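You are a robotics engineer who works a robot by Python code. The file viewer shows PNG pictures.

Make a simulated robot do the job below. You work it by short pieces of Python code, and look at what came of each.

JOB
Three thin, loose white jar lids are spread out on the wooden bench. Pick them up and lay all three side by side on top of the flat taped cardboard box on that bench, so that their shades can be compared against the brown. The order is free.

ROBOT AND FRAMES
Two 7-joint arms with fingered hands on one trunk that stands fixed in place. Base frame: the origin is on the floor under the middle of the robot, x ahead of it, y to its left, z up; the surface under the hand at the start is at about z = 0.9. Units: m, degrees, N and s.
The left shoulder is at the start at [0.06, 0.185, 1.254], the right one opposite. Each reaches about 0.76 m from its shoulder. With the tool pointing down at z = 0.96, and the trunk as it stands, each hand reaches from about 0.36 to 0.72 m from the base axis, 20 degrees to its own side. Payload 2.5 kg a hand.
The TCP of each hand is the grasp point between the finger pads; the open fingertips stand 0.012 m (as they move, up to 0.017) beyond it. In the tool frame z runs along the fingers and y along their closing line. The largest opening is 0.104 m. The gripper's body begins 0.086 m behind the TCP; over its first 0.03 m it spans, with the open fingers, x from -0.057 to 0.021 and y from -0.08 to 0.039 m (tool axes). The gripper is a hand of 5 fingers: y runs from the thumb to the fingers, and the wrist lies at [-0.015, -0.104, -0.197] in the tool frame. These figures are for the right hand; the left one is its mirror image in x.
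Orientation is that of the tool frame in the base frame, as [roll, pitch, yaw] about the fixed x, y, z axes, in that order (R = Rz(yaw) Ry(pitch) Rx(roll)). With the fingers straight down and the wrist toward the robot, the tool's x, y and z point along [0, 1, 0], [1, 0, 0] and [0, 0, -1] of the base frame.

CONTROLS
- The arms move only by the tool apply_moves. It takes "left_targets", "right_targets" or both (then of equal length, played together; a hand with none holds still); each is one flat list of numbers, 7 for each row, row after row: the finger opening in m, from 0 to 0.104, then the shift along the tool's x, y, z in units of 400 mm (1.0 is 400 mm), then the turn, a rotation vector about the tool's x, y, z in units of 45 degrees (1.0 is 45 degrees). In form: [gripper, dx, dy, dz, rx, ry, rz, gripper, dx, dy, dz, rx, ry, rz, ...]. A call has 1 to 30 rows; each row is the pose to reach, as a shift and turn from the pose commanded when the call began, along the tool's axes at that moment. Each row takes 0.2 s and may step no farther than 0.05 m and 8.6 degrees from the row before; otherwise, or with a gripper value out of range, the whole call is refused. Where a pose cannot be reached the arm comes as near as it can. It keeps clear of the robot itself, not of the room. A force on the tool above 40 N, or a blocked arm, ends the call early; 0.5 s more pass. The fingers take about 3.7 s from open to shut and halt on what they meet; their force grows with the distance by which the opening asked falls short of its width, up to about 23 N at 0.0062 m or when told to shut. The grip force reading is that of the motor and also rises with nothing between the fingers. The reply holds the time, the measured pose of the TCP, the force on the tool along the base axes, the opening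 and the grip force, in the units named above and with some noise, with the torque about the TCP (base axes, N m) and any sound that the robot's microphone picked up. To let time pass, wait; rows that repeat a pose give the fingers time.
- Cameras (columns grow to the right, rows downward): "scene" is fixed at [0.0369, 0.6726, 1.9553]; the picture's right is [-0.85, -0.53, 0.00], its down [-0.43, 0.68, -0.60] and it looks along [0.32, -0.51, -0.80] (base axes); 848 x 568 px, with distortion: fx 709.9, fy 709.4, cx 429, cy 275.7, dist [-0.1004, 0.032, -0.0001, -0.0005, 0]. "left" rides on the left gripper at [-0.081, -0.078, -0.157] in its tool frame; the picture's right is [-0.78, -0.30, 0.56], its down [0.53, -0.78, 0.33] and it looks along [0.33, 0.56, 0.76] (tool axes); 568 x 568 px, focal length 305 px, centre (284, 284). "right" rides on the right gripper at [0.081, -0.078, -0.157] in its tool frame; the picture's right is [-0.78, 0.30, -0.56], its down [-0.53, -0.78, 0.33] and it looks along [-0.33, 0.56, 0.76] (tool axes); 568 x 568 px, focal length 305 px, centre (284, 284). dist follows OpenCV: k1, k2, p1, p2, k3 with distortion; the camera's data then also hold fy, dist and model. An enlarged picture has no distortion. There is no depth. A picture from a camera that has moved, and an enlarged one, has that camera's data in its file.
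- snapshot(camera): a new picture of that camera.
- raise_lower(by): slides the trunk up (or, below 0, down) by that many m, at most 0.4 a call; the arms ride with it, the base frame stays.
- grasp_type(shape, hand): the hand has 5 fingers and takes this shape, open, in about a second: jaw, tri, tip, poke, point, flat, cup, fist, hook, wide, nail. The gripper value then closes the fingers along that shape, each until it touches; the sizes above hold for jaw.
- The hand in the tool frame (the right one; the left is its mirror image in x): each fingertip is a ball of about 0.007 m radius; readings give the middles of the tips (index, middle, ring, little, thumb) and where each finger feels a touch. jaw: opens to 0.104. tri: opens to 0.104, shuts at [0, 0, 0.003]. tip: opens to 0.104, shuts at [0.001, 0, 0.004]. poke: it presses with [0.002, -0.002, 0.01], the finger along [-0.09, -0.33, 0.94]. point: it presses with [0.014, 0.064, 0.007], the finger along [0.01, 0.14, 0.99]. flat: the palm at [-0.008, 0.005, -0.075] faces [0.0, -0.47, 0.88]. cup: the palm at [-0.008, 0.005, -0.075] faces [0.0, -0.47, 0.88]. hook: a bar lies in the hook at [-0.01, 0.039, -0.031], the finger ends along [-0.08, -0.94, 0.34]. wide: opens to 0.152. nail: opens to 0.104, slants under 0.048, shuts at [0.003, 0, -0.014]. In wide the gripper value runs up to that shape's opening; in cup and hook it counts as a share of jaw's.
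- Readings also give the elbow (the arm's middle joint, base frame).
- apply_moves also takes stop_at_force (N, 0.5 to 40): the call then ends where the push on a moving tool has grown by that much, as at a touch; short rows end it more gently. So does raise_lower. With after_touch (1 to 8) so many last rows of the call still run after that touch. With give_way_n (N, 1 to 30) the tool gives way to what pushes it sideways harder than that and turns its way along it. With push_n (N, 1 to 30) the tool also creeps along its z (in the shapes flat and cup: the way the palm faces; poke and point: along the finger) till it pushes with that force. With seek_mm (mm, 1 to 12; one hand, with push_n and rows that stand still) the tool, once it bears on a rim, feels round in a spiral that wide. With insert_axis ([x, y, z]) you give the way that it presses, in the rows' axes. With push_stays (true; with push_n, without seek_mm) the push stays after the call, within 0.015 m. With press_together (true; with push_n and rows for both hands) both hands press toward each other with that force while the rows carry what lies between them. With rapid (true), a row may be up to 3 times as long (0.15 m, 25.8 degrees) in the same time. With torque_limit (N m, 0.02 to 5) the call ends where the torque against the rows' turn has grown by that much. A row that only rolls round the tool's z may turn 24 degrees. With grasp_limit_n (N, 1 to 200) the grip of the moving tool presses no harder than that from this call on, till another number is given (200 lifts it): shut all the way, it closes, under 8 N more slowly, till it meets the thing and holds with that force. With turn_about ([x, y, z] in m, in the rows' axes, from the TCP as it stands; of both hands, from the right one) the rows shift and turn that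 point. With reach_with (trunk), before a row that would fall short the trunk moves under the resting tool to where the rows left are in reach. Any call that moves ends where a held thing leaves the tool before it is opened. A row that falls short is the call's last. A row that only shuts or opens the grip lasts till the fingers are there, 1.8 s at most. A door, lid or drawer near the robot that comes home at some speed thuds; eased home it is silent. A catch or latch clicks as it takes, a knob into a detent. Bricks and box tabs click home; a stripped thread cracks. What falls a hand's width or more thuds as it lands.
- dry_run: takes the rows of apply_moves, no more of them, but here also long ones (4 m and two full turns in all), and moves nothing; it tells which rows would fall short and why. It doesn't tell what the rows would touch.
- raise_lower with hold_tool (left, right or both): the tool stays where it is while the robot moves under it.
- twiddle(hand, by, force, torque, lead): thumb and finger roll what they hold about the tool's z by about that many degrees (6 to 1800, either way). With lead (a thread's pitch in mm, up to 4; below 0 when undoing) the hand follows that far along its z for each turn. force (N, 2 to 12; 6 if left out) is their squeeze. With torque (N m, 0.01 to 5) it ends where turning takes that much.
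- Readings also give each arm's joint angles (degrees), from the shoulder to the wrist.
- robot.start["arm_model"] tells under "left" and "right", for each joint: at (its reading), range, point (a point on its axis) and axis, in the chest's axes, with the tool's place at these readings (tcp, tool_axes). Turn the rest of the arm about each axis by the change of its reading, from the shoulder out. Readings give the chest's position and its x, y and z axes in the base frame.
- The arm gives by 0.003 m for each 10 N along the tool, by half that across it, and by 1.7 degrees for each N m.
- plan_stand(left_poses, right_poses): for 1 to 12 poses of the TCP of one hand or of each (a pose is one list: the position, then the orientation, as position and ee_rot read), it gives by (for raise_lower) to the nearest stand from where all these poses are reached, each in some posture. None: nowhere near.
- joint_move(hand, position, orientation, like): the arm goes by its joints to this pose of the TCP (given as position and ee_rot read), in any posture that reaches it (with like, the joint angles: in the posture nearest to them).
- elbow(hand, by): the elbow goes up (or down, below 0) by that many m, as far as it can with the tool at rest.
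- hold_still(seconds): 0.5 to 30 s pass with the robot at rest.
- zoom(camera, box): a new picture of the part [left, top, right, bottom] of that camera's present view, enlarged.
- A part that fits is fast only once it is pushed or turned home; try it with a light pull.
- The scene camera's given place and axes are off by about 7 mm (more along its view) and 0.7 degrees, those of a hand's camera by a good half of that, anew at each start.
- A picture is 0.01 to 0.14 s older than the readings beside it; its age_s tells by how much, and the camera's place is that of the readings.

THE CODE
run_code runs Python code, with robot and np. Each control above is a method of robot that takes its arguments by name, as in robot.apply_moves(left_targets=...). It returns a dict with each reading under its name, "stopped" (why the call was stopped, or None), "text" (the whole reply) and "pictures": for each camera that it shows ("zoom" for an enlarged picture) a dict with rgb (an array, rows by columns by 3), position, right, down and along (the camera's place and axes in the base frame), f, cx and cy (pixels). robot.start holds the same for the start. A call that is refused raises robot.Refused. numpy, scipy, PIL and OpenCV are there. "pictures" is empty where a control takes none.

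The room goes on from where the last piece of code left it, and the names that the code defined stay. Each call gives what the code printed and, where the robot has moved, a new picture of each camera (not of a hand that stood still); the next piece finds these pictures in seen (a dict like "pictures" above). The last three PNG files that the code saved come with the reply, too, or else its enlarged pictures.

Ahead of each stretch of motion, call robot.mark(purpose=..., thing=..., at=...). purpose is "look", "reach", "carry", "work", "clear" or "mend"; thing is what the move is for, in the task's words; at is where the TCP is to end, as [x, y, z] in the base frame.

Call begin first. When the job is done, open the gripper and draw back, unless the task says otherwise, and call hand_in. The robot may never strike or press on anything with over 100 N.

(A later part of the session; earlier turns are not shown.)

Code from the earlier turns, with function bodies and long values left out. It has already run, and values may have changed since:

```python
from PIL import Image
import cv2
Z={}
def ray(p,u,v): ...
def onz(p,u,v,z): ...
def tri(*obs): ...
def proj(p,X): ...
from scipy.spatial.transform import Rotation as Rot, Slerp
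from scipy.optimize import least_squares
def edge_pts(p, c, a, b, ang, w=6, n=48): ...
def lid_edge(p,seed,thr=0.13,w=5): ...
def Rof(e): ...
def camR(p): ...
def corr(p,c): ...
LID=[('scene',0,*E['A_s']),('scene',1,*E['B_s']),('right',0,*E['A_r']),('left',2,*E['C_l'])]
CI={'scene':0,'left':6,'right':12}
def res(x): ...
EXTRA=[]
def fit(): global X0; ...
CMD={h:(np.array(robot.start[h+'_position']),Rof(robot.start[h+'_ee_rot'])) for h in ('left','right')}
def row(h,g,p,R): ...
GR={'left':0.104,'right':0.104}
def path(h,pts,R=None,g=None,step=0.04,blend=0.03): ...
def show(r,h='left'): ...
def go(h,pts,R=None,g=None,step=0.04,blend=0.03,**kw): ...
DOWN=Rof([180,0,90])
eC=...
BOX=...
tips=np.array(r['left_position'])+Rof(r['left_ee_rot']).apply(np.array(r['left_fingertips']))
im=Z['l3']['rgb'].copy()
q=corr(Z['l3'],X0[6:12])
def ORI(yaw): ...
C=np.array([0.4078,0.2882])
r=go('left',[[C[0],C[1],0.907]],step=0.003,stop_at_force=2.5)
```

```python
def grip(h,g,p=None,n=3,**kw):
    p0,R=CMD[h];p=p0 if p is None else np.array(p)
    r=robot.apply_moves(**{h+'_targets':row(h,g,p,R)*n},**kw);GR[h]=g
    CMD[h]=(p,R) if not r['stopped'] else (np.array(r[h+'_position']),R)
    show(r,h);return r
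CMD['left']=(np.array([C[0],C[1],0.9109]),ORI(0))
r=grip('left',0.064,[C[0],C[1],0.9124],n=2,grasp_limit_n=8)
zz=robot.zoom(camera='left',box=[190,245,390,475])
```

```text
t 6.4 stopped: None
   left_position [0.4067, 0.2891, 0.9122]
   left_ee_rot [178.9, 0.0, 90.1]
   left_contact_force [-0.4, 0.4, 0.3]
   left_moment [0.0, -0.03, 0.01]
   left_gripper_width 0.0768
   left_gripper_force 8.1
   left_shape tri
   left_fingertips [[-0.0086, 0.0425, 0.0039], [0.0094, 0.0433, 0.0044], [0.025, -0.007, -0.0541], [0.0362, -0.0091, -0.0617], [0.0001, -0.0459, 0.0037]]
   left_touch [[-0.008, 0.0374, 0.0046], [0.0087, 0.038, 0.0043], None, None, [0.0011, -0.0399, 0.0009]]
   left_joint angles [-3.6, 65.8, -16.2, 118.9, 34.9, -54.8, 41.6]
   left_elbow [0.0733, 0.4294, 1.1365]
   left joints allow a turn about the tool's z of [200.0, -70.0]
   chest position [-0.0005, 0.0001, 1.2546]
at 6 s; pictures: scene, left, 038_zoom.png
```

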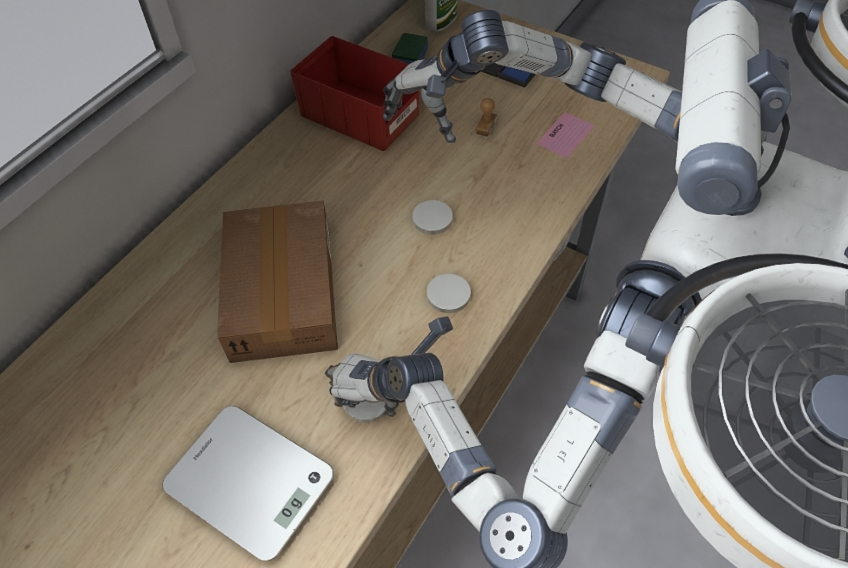

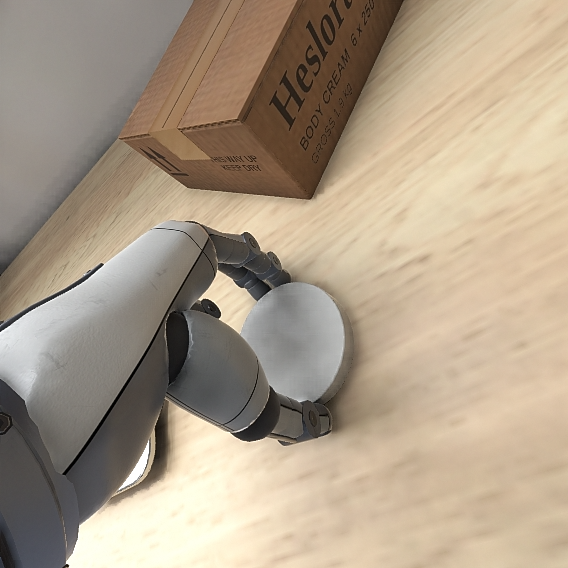

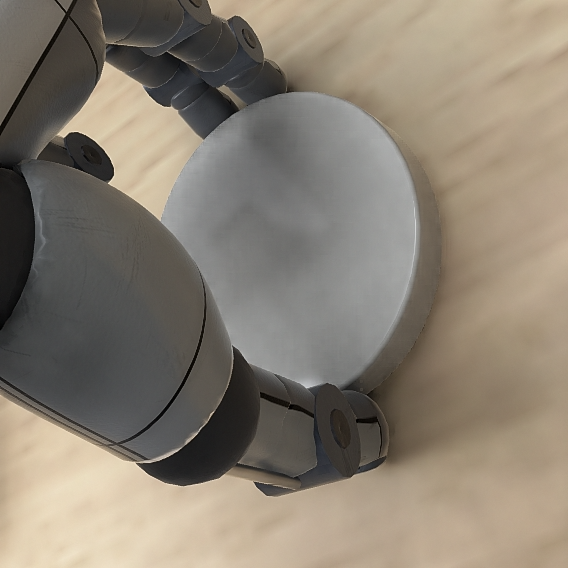

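```python
EXTRA.append(lambda x:[(x[24]-0.900)/0.0005]);fit()
bc=X0[18:20];ul=np.array([np.cos(X0[20]),np.sin(X0[20])]);us=np.array([-ul[1],ul[0]]);ZT=X0[23]
PL=[bc-0.037*us+k*0.083*ul for k in (-1,0,1)];print(PL)
print(robot.dry_run(left_targets=row('left',.064,[*PL[2],1.03],ORI(0))+row('left',.064,[*PL[2],0.99],ORI(0)))['text'])
P=PL[0]+[0.002,0]
robot.mark(purpose='carry',thing='white jar lid (left one) to the cardboard box',at=[float(P[0]),float(P[1]),float(ZT+0.012)])
r=go('left',[[C[0],C[1],0.94]],step=0.012)
if not r['stopped'] and r['left_gripper_width']>0.073:
    r=go('left',[[C[0],C[1],1.03],[P[0],P[1],1.03],[P[0],P[1],ZT+0.022]],step=0.035,blend=0.03)
zz=robot.zoom(camera='left',box=[170,225,410,495])
```

```text
cost 8.62788473662892
cams [[ 0.0008  0.0023 -0.0047 -0.003  -0.0038  0.0043]
 [ 0.0004  0.0009  0.0023 -0.0024  0.003  -0.002 ]
 [ 0.0015 -0.0003  0.0019  0.0012  0.0012  0.0013]]
box [ 0.6612  0.1896 -0.874   0.2741  0.1859  0.9818  0.9     0.9126] [0.0026 0.0025 0.0036 0.001  0.0008 0.0007 0.0005 0.0009]
lids [[ 0.5192 -0.1035  0.0393]
 [ 0.3982  0.0361  0.0394]
 [ 0.4078  0.2877  0.0391]] [[0.0027 0.0026 0.0002]
 [0.0025 0.0024 0.0002]
 [0.0025 0.0023 0.0002]]
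[array([0.5796, 0.2295]), array([0.6328, 0.1658]), array([0.6861, 0.1022])]
every row is in reach
left fingertips at the last pose, as now bent (base frame): [[0.729, 0.094, 0.987], [0.73, 0.112, 0.987], [0.677, 0.128, 1.044], [0.676, 0.139, 1.051], [0.64, 0.103, 0.985]]
t 7.7 stopped: None
   left_position [0.4073, 0.2889, 0.941]
   left_ee_rot [178.9, 0.0, 90.0]
   left_contact_force [0.5, 0.2, -0.1]
   left_moment [0.0, 0.01, 0.01]
   left_gripper_width 0.0743
   left_gripper_force 7.9
   left_shape tri
   left_fingertips [[-0.0086, 0.0425, 0.0039], [0.009, 0.0429, 0.004], [0.025, -0.0049, -0.0652], [0.0375, -0.0071, -0.0699], [-0.0009, -0.0453, 0.0027]]
   left_touch [[-0.0077, 0.0379, 0.0039], [0.0098, 0.0379, 0.0036], None, None, [0.0001, -0.0401, 0.0019]]
   left_joint angles [-2.7, 69.2, -13.7, 122.0, 39.2, -57.5, 42.3]
   left_elbow [0.0748, 0.4342, 1.1507]
   left joints allow a turn about the tool's z of [200.0, -70.0]
   chest position [-0.0005, 0.0001, 1.2546]
t 10.1 stopped: None
   left_position [0.5806, 0.2287, 1.0038]
   left_ee_rot [178.9, 0.0, 89.9]
   left_contact_force [-0.1, 0.0, 0.0]
   left_moment [-0.02, -0.03, -0.01]
   left_gripper_width 0.0734
   left_gripper_force 7.8
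   left_shape tri
   left_fingertips [[-0.0086, 0.0425, 0.0039], [0.009, 0.0429, 0.004], [0.0254, -0.0042, -0.0651], [0.0374, -0.0055, -0.0713], [0.0003, -0.0453, 0.0035]]
   left_touch [[-0.0083, 0.038, 0.004], [0.0094, 0.038, 0.003], None, None, [0.0008, -0.0398, 0.0004]]
   left_joint angles [49.2, 36.1, -35.0, 84.3, 37.0, -75.4, 24.5]
   left_elbow [0.2385, 0.3321, 1.1173]
   left joints allow a turn about the tool's z of [70.0, -100.0]
   chest position [-0.0005, 0.0002, 1.2546]
at 10 s; pictures: scene, left, 043_zoom.png
```

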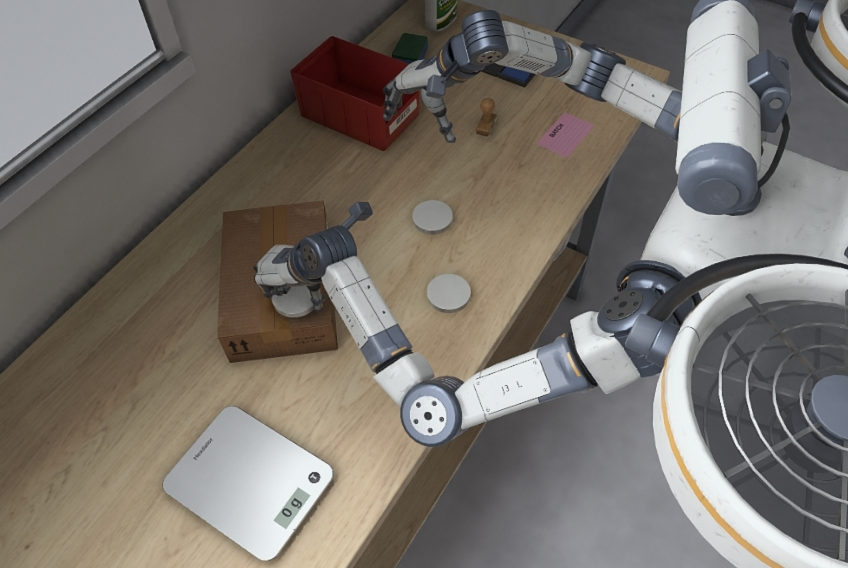

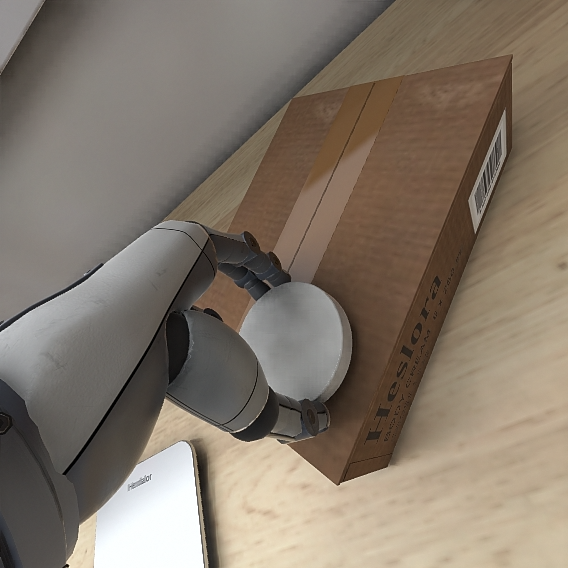

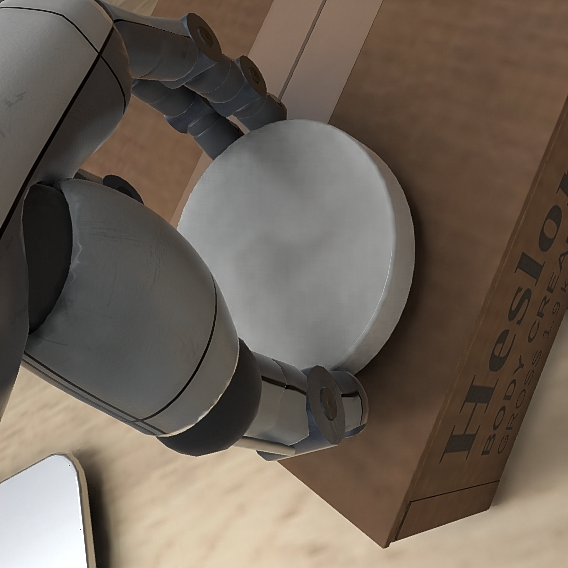

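```python
q=corr(seen['left'],X0[6:12])
for uv,(a,b) in (((512,55),(1,-1)),((291,98),(1,1)),((338,485),(-1,-1))):
    print(onz(q,*uv,ZT),bc+a*X0[21]/2*ul+b*X0[22]/2*us)
r=go('left',[[P[0],P[1],ZT+0.008]],step=0.003,stop_at_force=2.5)
if r['stopped']:
    ZP=r['left_position'][2]
    robot.mark(purpose='clear',thing='white jar lid (left one) on the box',at=[float(P[0]),float(P[1]),1.035])
    r=grip('left',0.095,n=2)
zz=robot.zoom(camera='left',box=[170,225,410,495])
```

```text
[0.6796 0.0245 0.9818] [0.6779 0.0248]
[0.8265 0.1456 0.9818] [0.8205 0.1441]
[0.502  0.2377 0.9818] [0.502 0.235]
t 11.7 stopped: stopped in row 6 (left hand): the force on the tool changed by as much as was asked; the commanded pose now lies on the row's line, as far along as the tool got
   left_position [0.5823, 0.2295, 0.9954]
   left_ee_rot [178.8, 0.0, 90.0]
   left_contact_force [0.3, -0.7, 1.2]
   left_moment [0.01, 0.02, 0.0]
   left_gripper_width 0.0751
   left_gripper_force 7.9
   left_shape tri
   left_fingertips [[-0.0086, 0.0425, 0.0039], [0.009, 0.0429, 0.004], [0.0254, -0.0042, -0.0651], [0.0374, -0.0055, -0.0713], [0.0003, -0.0453, 0.0035]]
   left_touch [[-0.0085, 0.0374, 0.004], [0.0086, 0.0377, 0.0035], None, None, [0.0004, -0.0408, 0.0026]]
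   left_joint angles [48.4, 36.1, -34.9, 83.7, 36.7, -74.2, 24.3]
   left_elbow [0.2378, 0.336, 1.1206]
   left joints allow a turn about the tool's z of [70.0, -100.0]
   chest position [-0.0006, 0.0001, 1.2546]
t 13.2 stopped: None
   left_position [0.5824, 0.2296, 0.9953]
   left_ee_rot [178.6, -0.1, 90.2]
   left_contact_force [-0.3, 0.4, 0.7]
   left_mean force [-0.06, 0.03, -0.15]
   left_moment [0.02, 0.01, 0.0]
   left_gripper_width 0.094
   left_gripper_force 0.1
   left_shape tri
   left_fingertips [[-0.008, 0.054, 0.0044], [0.0097, 0.0553, 0.0042], [0.0247, -0.0076, -0.0561], [0.0376, -0.0079, -0.0625], [0.0007, -0.0547, 0.0029]]
   left_joint angles [48.3, 36.1, -34.9, 83.8, 36.7, -74.2, 24.4]
   left_elbow [0.2416, 0.3365, 1.1161]
   left joints allow a turn about the tool's z of [70.0, -100.0]
   chest position [-0.0005, 0.0001, 1.2546]
at 13 s; pictures: scene, left, 047_zoom.png
```

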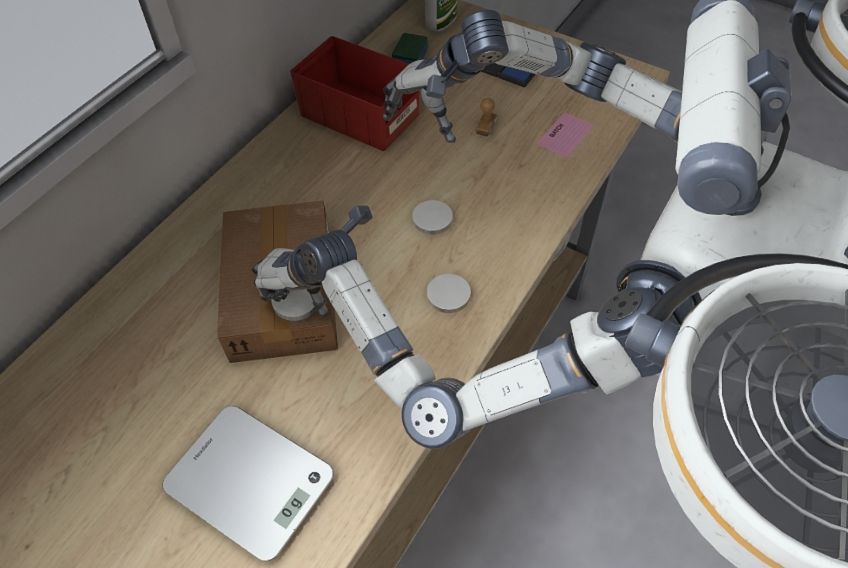

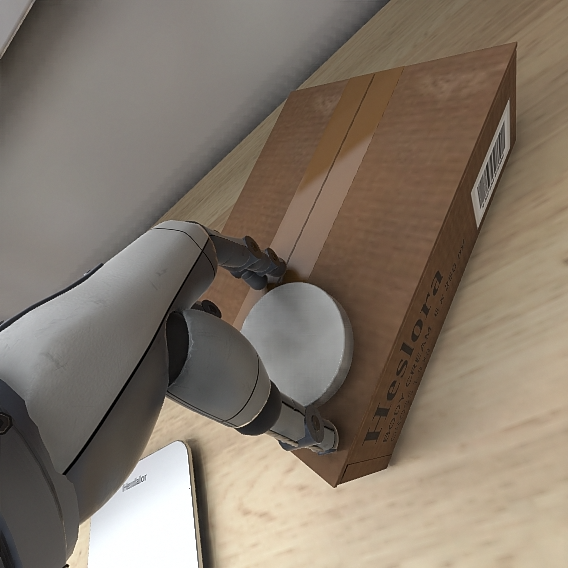

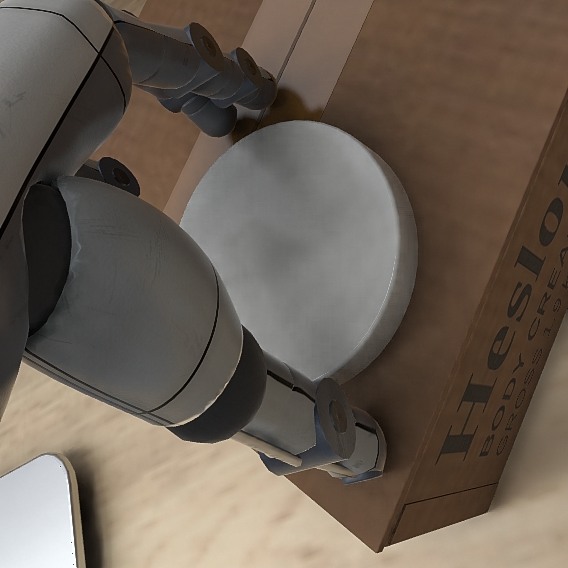

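```python
ZT=0.983
B=X0[29:31].copy();A=X0[26:28].copy()
print(robot.dry_run(left_targets=row('left',.095,[*B,1.03],ORI(0))+row('left',.095,[*B,0.91],ORI(0))+row('left',.095,[*A,0.91],ORI(0))+row('left',.095,[*A,1.03],ORI(0)),
      right_targets=row('right',.104,[0.49,-0.29,1.18],CMD['right'][1])*4)['text'])
p=CMD['left'][0]
r=go('left',[[p[0],p[1],1.03]],step=0.02)
rows,end,g=path('left',[[B[0]+0.03,B[1]+0.03,1.03],[B[0],B[1],0.95]],ORI(0),0.095,0.04,0.05)
n=len(rows)//7;pr0,Rr=CMD['right'];pr1=np.array([0.49,-0.29,1.18])
w=np.minimum(1,np.minimum(np.arange(1,n+1),np.arange(n,0,-1))/2.5);f=np.cumsum(w)/w.sum()
rr=sum([row('right',0.104,pr0+(pr1-pr0)*t,Rr) for t in f],[])
d=robot.dry_run(left_targets=rows,right_targets=rr);print(d['text'])
if d['text'].startswith('every row'):
    robot.mark(purpose='reach',thing='white jar lid (middle one); the right hand makes room',at=[float(B[0]),float(B[1]),0.912])
    r=robot.apply_moves(left_targets=rows,right_targets=rr);show(r);print(r['right_position'])
    if not r['stopped']: CMD['left']=end;CMD['right']=(pr1,Rr)
    Z['l5']=robot.zoom(camera='left',box=[220,235,420,465])['pictures']['zoom']
    Z['s5']=robot.zoom(camera='scene',box=[200,190,360,370])['pictures']['zoom']
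```

```text
every row is in reach
left fingertips at the last pose, as now bent (base frame): [[0.572, -0.112, 1.029], [0.573, -0.094, 1.029], [0.51, -0.078, 1.087], [0.508, -0.066, 1.093], [0.463, -0.103, 1.027]]
right fingertips at the last pose, as now bent (base frame): [[0.548, -0.284, 1.177], [0.549, -0.301, 1.176], [0.549, -0.318, 1.18], [0.547, -0.333, 1.199], [0.431, -0.29, 1.178]]
t 14.1 stopped: None
   left_position [0.5807, 0.2306, 1.032]
   left_ee_rot [178.8, -0.1, 90.1]
   left_contact_force [0.5, 0.1, 0.6]
   left_moment [0.01, -0.05, 0.0]
   left_gripper_width 0.094
   left_gripper_force 0.2
   left_shape tri
   left_fingertips [[-0.008, 0.054, 0.0044], [0.0097, 0.0553, 0.0042], [0.0247, -0.0076, -0.0561], [0.0376, -0.0079, -0.0625], [0.0007, -0.0547, 0.0029]]
   left_joint angles [52.1, 36.4, -33.9, 85.2, 38.4, -79.3, 23.9]
   left_elbow [0.2462, 0.3356, 1.13]
   left joints allow a turn about the tool's z of [70.0, -100.0]
   chest position [-0.0005, 0.0001, 1.2546]
every row is in reach
left fingertips at the last pose, as now bent (base frame): [[0.451, 0.028, 0.949], [0.452, 0.046, 0.949], [0.388, 0.062, 1.007], [0.387, 0.074, 1.013], [0.342, 0.036, 0.947]]
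right fingertips at the last pose, as now bent (base frame): [[0.548, -0.284, 1.177], [0.549, -0.301, 1.176], [0.549, -0.318, 1.18], [0.547, -0.333, 1.199], [0.431, -0.29, 1.178]]
t 16.6 stopped: None
   left_position [0.3971, 0.0356, 0.951]
   left_ee_rot [178.7, -0.1, 90.2]
   left_contact_force [-0.3, 0.3, -0.5]
   left_moment [0.01, 0.0, 0.01]
   left_gripper_width 0.094
   left_gripper_force 0.0
   left_shape tri
   left_fingertips [[-0.008, 0.054, 0.0044], [0.0097, 0.0553, 0.0042], [0.0247, -0.0076, -0.0561], [0.0376, -0.0079, -0.0625], [0.0007, -0.0547, 0.0029]]
   left_joint angles [33.3, 23.8, -58.3, 123.6, 8.0, -100.6, 62.4]
   left_elbow [0.2075, 0.2782, 1.0486]
   left joints allow a turn about the tool's z of [240.0, -20.0]
   chest position [-0.0005, 0.0001, 1.2547]
[0.4888, -0.2909, 1.181]
at 17 s; pictures: scene, right, left, 053_zoom.png, 054_zoom.png
```

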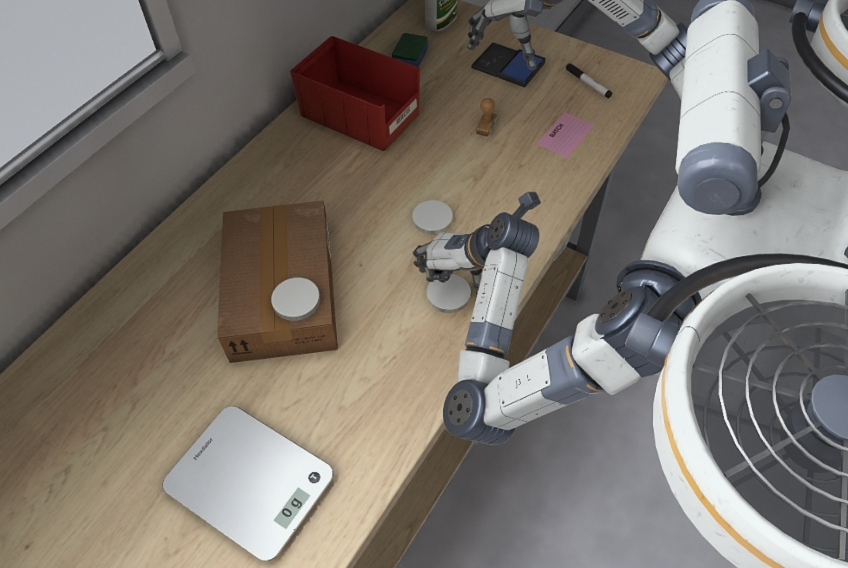

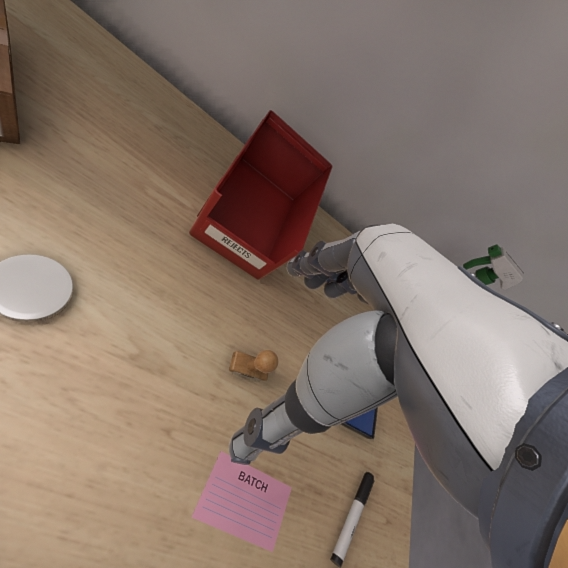

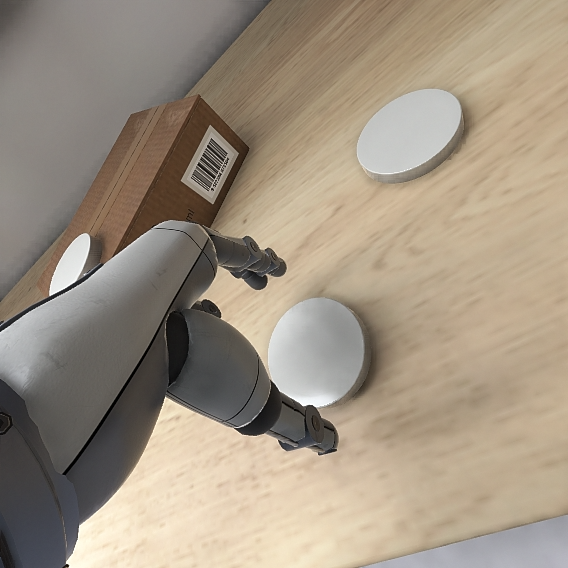

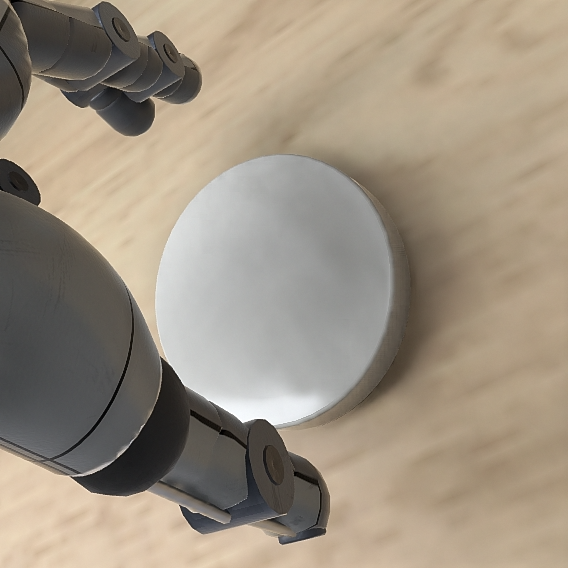

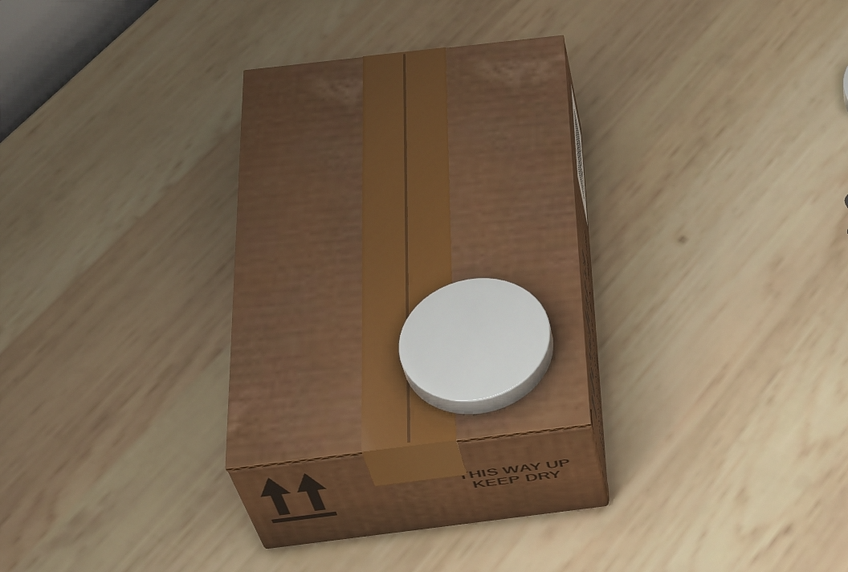

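```python
def circ(p,cam,e,z):
    q=corr(p,X0[CI[cam]:CI[cam]+6]);Pp=np.array([onz(q,u,v,z)[:2] for u,v in e])
    s=least_squares(lambda x:np.linalg.norm(Pp-x[:2],axis=1)-x[2],np.r_[Pp.mean(0),0.039]);return s.x
cB=circ(Z['l5'],'left',[(285,154),(230,168),(185,210),(161,262),(155,305),(162,350),(285,426),(340,400),(378,345),(392,280),(380,218),(342,172)],0.9126)
c1=circ(Z['s5'],'scene',lid_edge(Z['s5'],(475,340)),ZT+0.0126)
print(cB,B,c1,PL[0])
def pick(c):
    r=go('left',[[c[0],c[1],0.921]],step=0.015)
    r=go('left',[[c[0],c[1],0.9117]],step=0.004,stop_at_force=3)
    if r['left_position'][2]<0.9135:
        r=grip('left',0.064,[c[0],c[1],0.912],n=2,grasp_limit_n=8)
    return r
if np.linalg.norm(cB[:2]-B)<0.006:
    B=cB[:2]+[0.0015,0]
    r=pick(B)
    zz=robot.zoom(camera='left',box=[190,245,390,475])
```

```text
[0.3989 0.0393 0.0392] [0.3982 0.0361] [0.5797 0.2301 0.0396] [0.5796 0.2295]
t 17.4 stopped: None
   left_position [0.3988, 0.0399, 0.9217]
   left_ee_rot [178.7, -0.1, 90.2]
   left_contact_force [0.1, 0.4, -0.7]
   left_moment [-0.03, -0.02, -0.01]
   left_gripper_width 0.094
   left_gripper_force 0.2
   left_shape tri
   left_fingertips [[-0.008, 0.054, 0.0044], [0.0097, 0.0553, 0.0042], [0.0247, -0.0076, -0.0561], [0.0376, -0.0079, -0.0625], [0.0007, -0.0547, 0.0029]]
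   left_joint angles [30.3, 25.6, -59.5, 120.5, 5.6, -94.4, 63.1]
   left_elbow [0.1937, 0.2846, 1.0447]
   left joints allow a turn about the tool's z of [240.0, -30.0]
   chest position [-0.0005, 0.0001, 1.2547]
t 18.5 stopped: None
   left_position [0.3992, 0.0394, 0.913]
   left_ee_rot [178.7, -0.1, 90.2]
   left_contact_force [-0.5, -0.3, -1.5]
   left_moment [0.0, 0.02, 0.01]
   left_gripper_width 0.094
   left_gripper_force 0.0
   left_shape tri
   left_fingertips [[-0.008, 0.054, 0.0044], [0.0097, 0.0553, 0.0042], [0.0247, -0.0076, -0.0561], [0.0376, -0.0079, -0.0625], [0.0007, -0.0547, 0.0029]]
   left_joint angles [29.5, 25.7, -60.1, 119.3, 4.6, -92.7, 63.4]
   left_elbow [0.193, 0.2878, 1.0433]
   left joints allow a turn about the tool's z of [240.0, -40.0]
   chest position [-0.0005, 0.0001, 1.2546]
t 19.8 stopped: None
   left_position [0.3992, 0.0394, 0.9132]
   left_ee_rot [178.7, -0.1, 90.2]
   left_contact_force [-0.6, -0.4, -0.4]
   left_moment [-0.01, -0.03, -0.01]
   left_gripper_width 0.0757
   left_gripper_force 7.9
   left_shape tri
   left_fingertips [[-0.0089, 0.0449, 0.0036], [0.0088, 0.0447, 0.0044], [0.0247, -0.0077, -0.0607], [0.0353, -0.0069, -0.0666], [0.0002, -0.0442, 0.0031]]
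   left_touch [[-0.0095, 0.0402, 0.0038], [0.0077, 0.0401, 0.0047], None, None, [-0.0003, -0.0378, 0.0014]]
   left_joint angles [29.4, 25.7, -60.1, 119.4, 4.6, -92.7, 63.4]
   left_elbow [0.193, 0.2878, 1.0433]
   left joints allow a turn about the tool's z of [240.0, -40.0]
   chest position [-0.0005, 0.0001, 1.2546]
at 20 s; pictures: scene, left, 059_zoom.png
```

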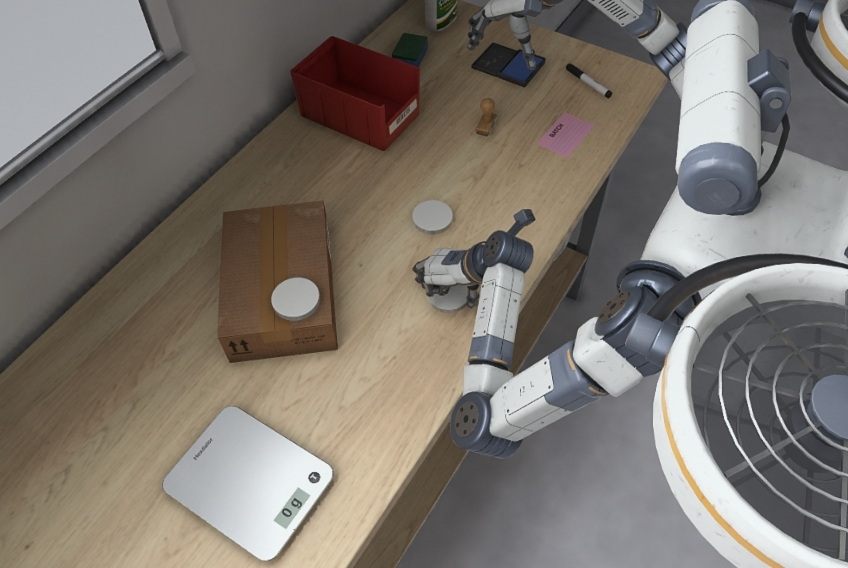

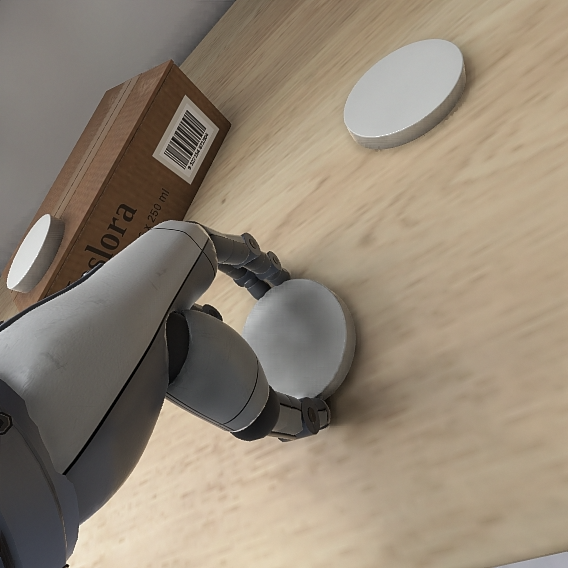

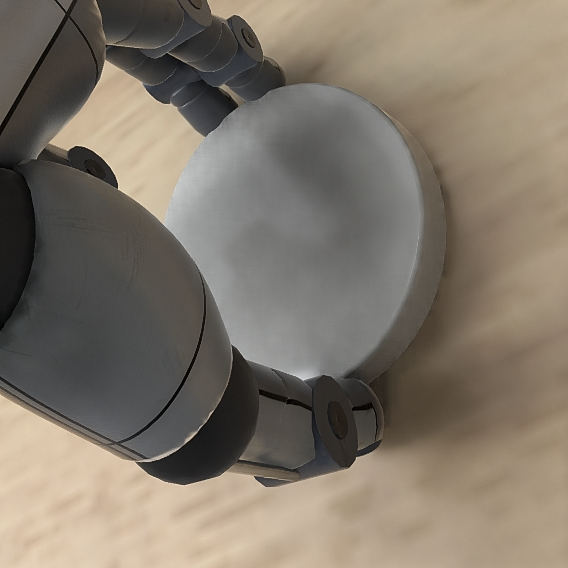

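```python
P=np.array([0.634,0.1655])
robot.mark(purpose='carry',thing='white jar lid (middle one) to the cardboard box',at=[float(P[0]),float(P[1]),float(ZT+0.013)])
r=go('left',[[B[0],B[1],0.94]],step=0.012)
if not r['stopped'] and r['left_gripper_width']>0.072:
    r=go('left',[[B[0]+0.06,B[1]+0.03,1.03],[P[0],P[1],1.03],[P[0],P[1],ZT+0.030]],step=0.035,blend=0.04)
Z['l6']=robot.zoom(camera='left',box=[150,225,410,515])['pictures']['zoom']
Z['s6']=robot.zoom(camera='scene',box=[200,190,360,370])['pictures']['zoom']
```

```text
t 20.9 stopped: None
   left_position [0.3974, 0.0401, 0.9409]
   left_ee_rot [178.7, -0.1, 90.2]
   left_contact_force [0.2, -0.4, -0.2]
   left_moment [0.01, -0.03, 0.0]
   left_gripper_width 0.0751
   left_gripper_force 8.2
   left_shape tri
   left_fingertips [[-0.0089, 0.0449, 0.0036], [0.0088, 0.0447, 0.0044], [0.025, -0.0042, -0.0657], [0.0366, -0.0064, -0.0706], [-0.0011, -0.0443, 0.0026]]
   left_touch [[-0.0089, 0.0401, 0.0034], [0.008, 0.0396, 0.0052], None, None, [-0.0005, -0.0384, 0.0013]]
   left_joint angles [32.6, 25.3, -58.9, 122.7, 7.8, -97.9, 63.0]
   left_elbow [0.2037, 0.2851, 1.0459]
   left joints allow a turn about the tool's z of [240.0, -30.0]
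   chest position [0.0011, 0.0002, 1.2546]
t 23.6 stopped: None
   left_position [0.632, 0.1657, 1.0144]
   left_ee_rot [178.8, -0.2, 89.9]
   left_contact_force [0.3, 0.4, -0.7]
   left_moment [0.03, -0.02, 0.0]
   left_gripper_width 0.0749
   left_gripper_force 7.8
   left_shape tri
   left_fingertips [[-0.0089, 0.0449, 0.0036], [0.0088, 0.0447, 0.0044], [0.025, -0.0042, -0.0657], [0.0366, -0.0064, -0.0706], [0.0011, -0.0442, 0.0029]]
   left_touch [[-0.0083, 0.0406, 0.0036], [0.0083, 0.04, 0.0054], None, None, [0.0017, -0.0384, 0.0019]]
   left_joint angles [59.8, 21.6, -39.6, 66.5, 31.3, -73.5, 24.4]
   left_elbow [0.2904, 0.2733, 1.1416]
   left joints allow a turn about the tool's z of [50.0, -60.0]
   chest position [0.0011, 0.0002, 1.2546]
at 24 s; pictures: scene, left, 063_zoom.png, 064_zoom.png
```

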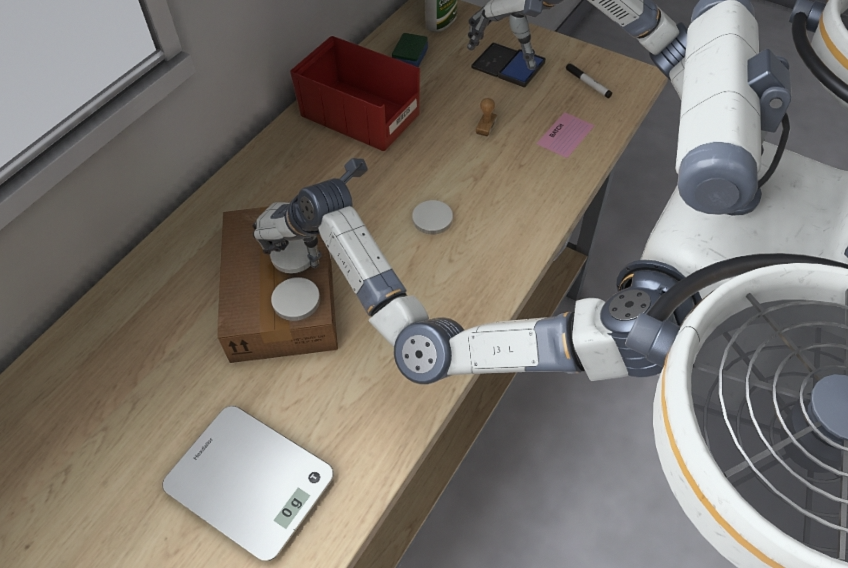

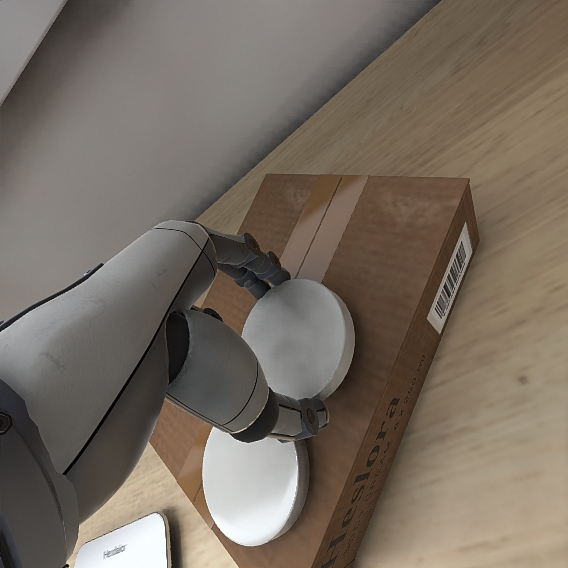

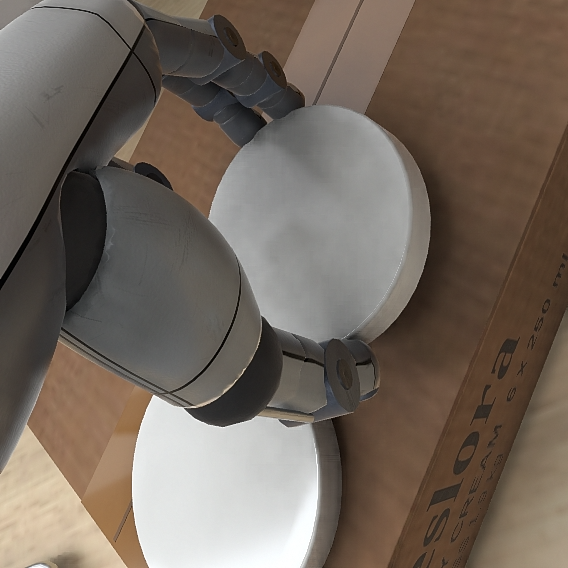

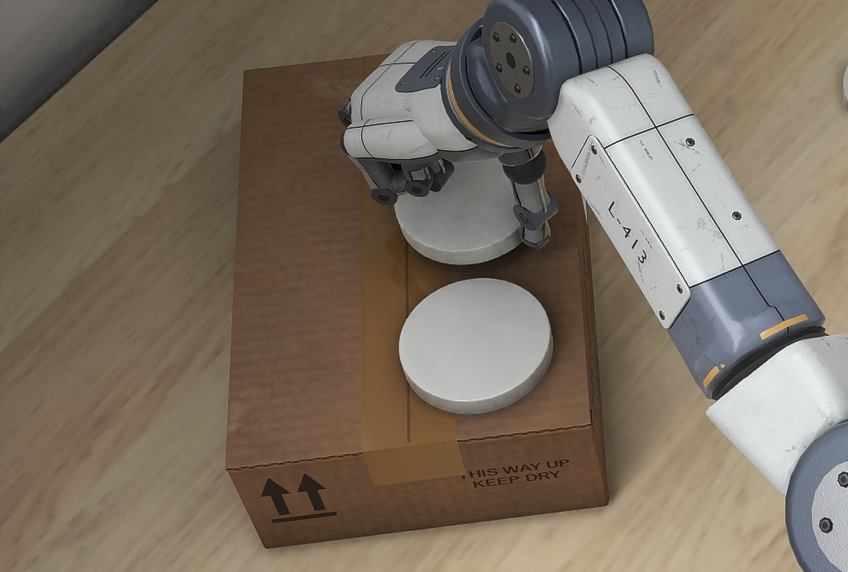

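```python
h2=circ(Z['l6'],'left',[(325,105),(285,114),(240,148),(212,205),(365,117),(395,155),(408,210),(398,275),(372,316)],r['left_position'][2]-0.0006)
h1=circ(Z['l6'],'left',[(152,400),(136,445),(132,490),(145,558),(312,428),(320,480),(305,555)],ZT+0.0126)
print(h1,h2,np.linalg.norm(h1[:2]-h2[:2]))
q=corr(seen['left'],X0[6:12]);print(onz(q,469,178,ZT),onz(q,266,174,ZT))
def place(P,name):
    r=go('left',[[P[0],P[1],ZT+0.008]],step=0.004,stop_at_force=2.5)
    if r['stopped'] and r['left_position'][2]<ZT+0.017:
        robot.mark(purpose='clear',thing=name,at=[float(P[0]),float(P[1]),1.03])
        r=grip('left',0.095,n=2)
    return r
if np.linalg.norm(h1[:2]-h2[:2])>0.0815:
    r=place(P+[0.0007,0],'white jar lid (middle one) on the box')
    zz=robot.zoom(camera='scene',box=[200,190,360,370])
```

```text
[0.5783 0.2297 0.0387] [0.6311 0.1639 0.038 ] 0.08444618109108083
[0.6758 0.0245 0.983 ] [0.8175 0.1433 0.983 ]
t 25.7 stopped: stopped in row 8 (left hand): the force on the tool changed by as much as was asked; the commanded pose now lies on the row's line, as far along as the tool got
   left_position [0.6336, 0.1657, 0.9975]
   left_ee_rot [178.7, -0.1, 90.0]
   left_contact_force [-0.3, 0.0, 0.3]
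   left_moment [-0.03, -0.01, 0.01]
   left_gripper_width 0.0773
   left_gripper_force 7.6
   left_shape tri
   left_fingertips [[-0.0089, 0.0449, 0.0036], [0.0088, 0.0447, 0.0044], [0.025, -0.0042, -0.0657], [0.0366, -0.0064, -0.0706], [0.0003, -0.0439, 0.0038]]
   left_touch [[-0.0088, 0.0397, 0.0035], [0.0084, 0.0403, 0.004], None, None, [-0.0004, -0.0381, 0.0016]]
   left_joint angles [58.3, 21.2, -39.9, 65.1, 30.4, -70.9, 24.4]
   left_elbow [0.2872, 0.2729, 1.1311]
   left joints allow a turn about the tool's z of [50.0, -60.0]
   chest position [0.001, 0.0002, 1.2545]
t 27.2 stopped: None
   left_position [0.6336, 0.1658, 0.9973]
   left_ee_rot [178.7, -0.1, 90.0]
   left_contact_force [0.0, 0.2, -0.3]
   left_mean force [0.08, -0.08, 0.23]
   left_moment [-0.01, 0.03, 0.02]
   left_gripper_width 0.0961
   left_gripper_force 0.2
   left_shape tri
   left_fingertips [[-0.0089, 0.0508, 0.0046], [0.0092, 0.0548, 0.0041], [0.0247, -0.0068, -0.0559], [0.0361, -0.0077, -0.063], [0.0009, -0.0549, 0.0026]]
   left_joint angles [58.3, 21.2, -39.8, 65.0, 30.4, -70.9, 24.4]
   left_elbow [0.2872, 0.2729, 1.1311]
   left joints allow a turn about the tool's z of [50.0, -60.0]
   chest position [0.0011, 0.0002, 1.2546]
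at 27 s; pictures: scene, left, 068_zoom.png
```

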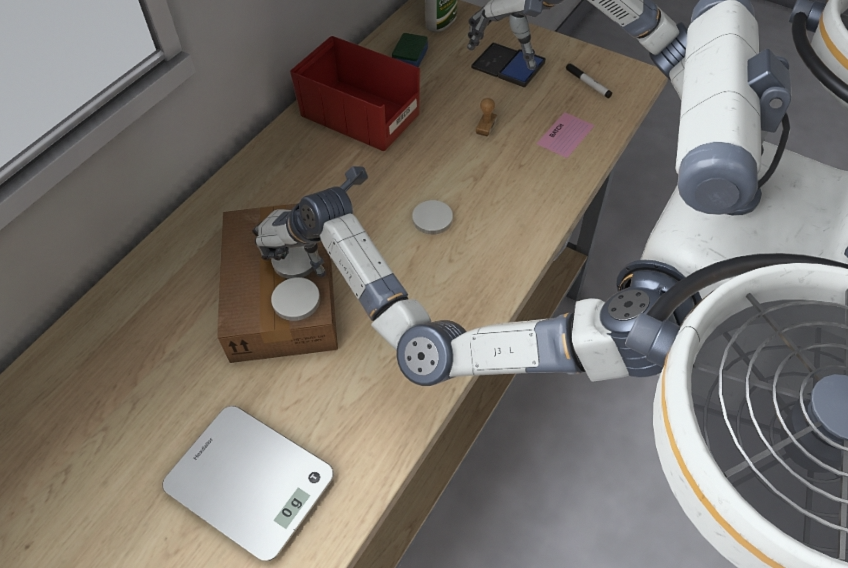

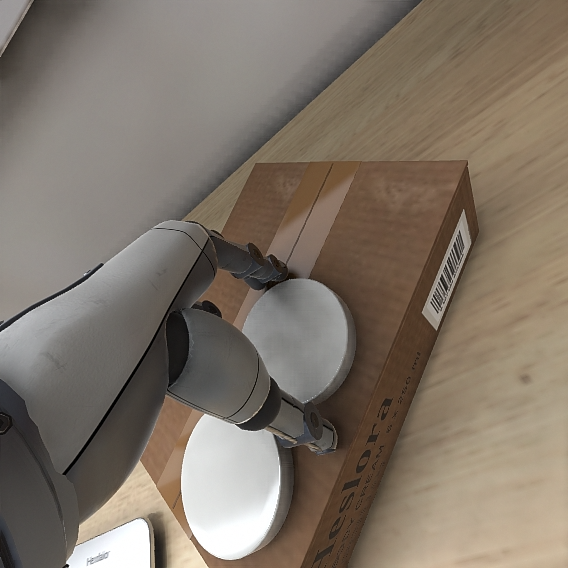

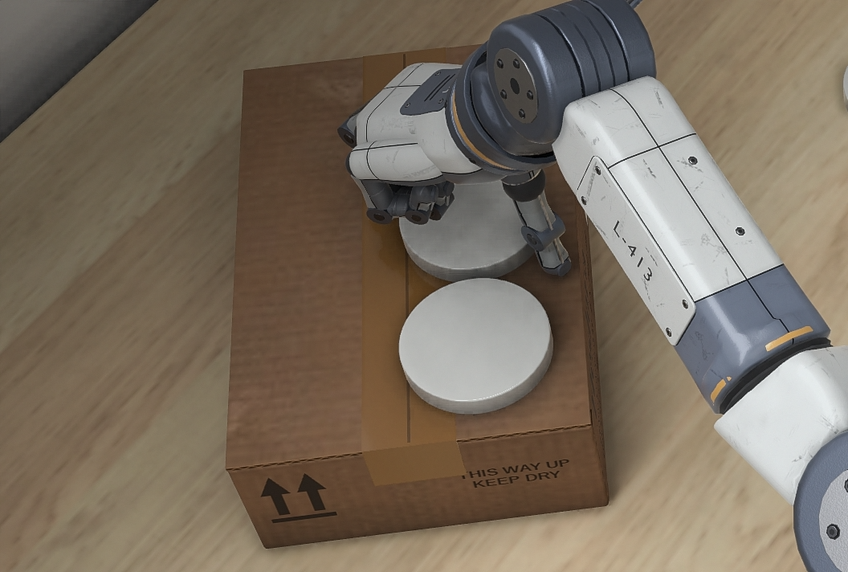

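```python
p=CMD['left'][0]
r=go('left',[[p[0],p[1],1.03]],step=0.02)
A=X0[26:28]+[0.001,0.002]
robot.mark(purpose='reach',thing='white jar lid (right one)',at=[float(A[0]),float(A[1]),0.912])
r=go('left',[[A[0]+0.02,A[1]+0.045,1.03],[A[0],A[1],0.95]],blend=0.05)
Z['l7']=robot.zoom(camera='left',box=[220,235,420,465])['pictures']['zoom']
Z['s7']=robot.zoom(camera='scene',box=[200,190,360,370])['pictures']['zoom']
```

```text
t 28.0 stopped: None
   left_position [0.6332, 0.1664, 1.0299]
   left_ee_rot [178.7, -0.1, 90.0]
   left_contact_force [0.2, 0.3, -0.7]
   left_moment [0.0, 0.02, -0.03]
   left_gripper_width 0.0961
   left_gripper_force 0.0
   left_shape tri
   left_fingertips [[-0.0089, 0.0508, 0.0046], [0.0092, 0.0548, 0.0041], [0.0246, -0.0064, -0.0545], [0.0362, -0.0077, -0.0625], [0.0009, -0.0549, 0.0026]]
   left_joint angles [61.4, 21.3, -39.0, 66.6, 31.5, -75.3, 24.0]
   left_elbow [0.2898, 0.2691, 1.1433]
   left joints allow a turn about the tool's z of [50.0, -60.0]
   chest position [0.001, 0.0002, 1.2546]
t 30.3 stopped: None
   left_position [0.5195, -0.1011, 0.9479]
   left_ee_rot [178.7, -0.1, 90.0]
   left_contact_force [0.4, 0.2, -0.5]
   left_moment [-0.03, 0.01, 0.01]
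   left_gripper_width 0.0961
   left_gripper_force 0.1
   left_shape tri
   left_fingertips [[-0.0089, 0.0519, 0.0055], [0.0092, 0.0548, 0.0041], [0.0246, -0.0064, -0.0545], [0.0362, -0.0077, -0.0625], [0.0009, -0.0549, 0.0026]]
   left_joint angles [61.4, -3.9, -73.9, 69.6, 21.3, -80.8, 69.2]
   left_elbow [0.299, 0.1477, 1.1334]
   left joints allow a turn about the tool's z of [90.0, -30.0]
   chest position [0.0011, 0.0002, 1.2545]
at 30 s; pictures: scene, left, 072_zoom.png, 073_zoom.png
```

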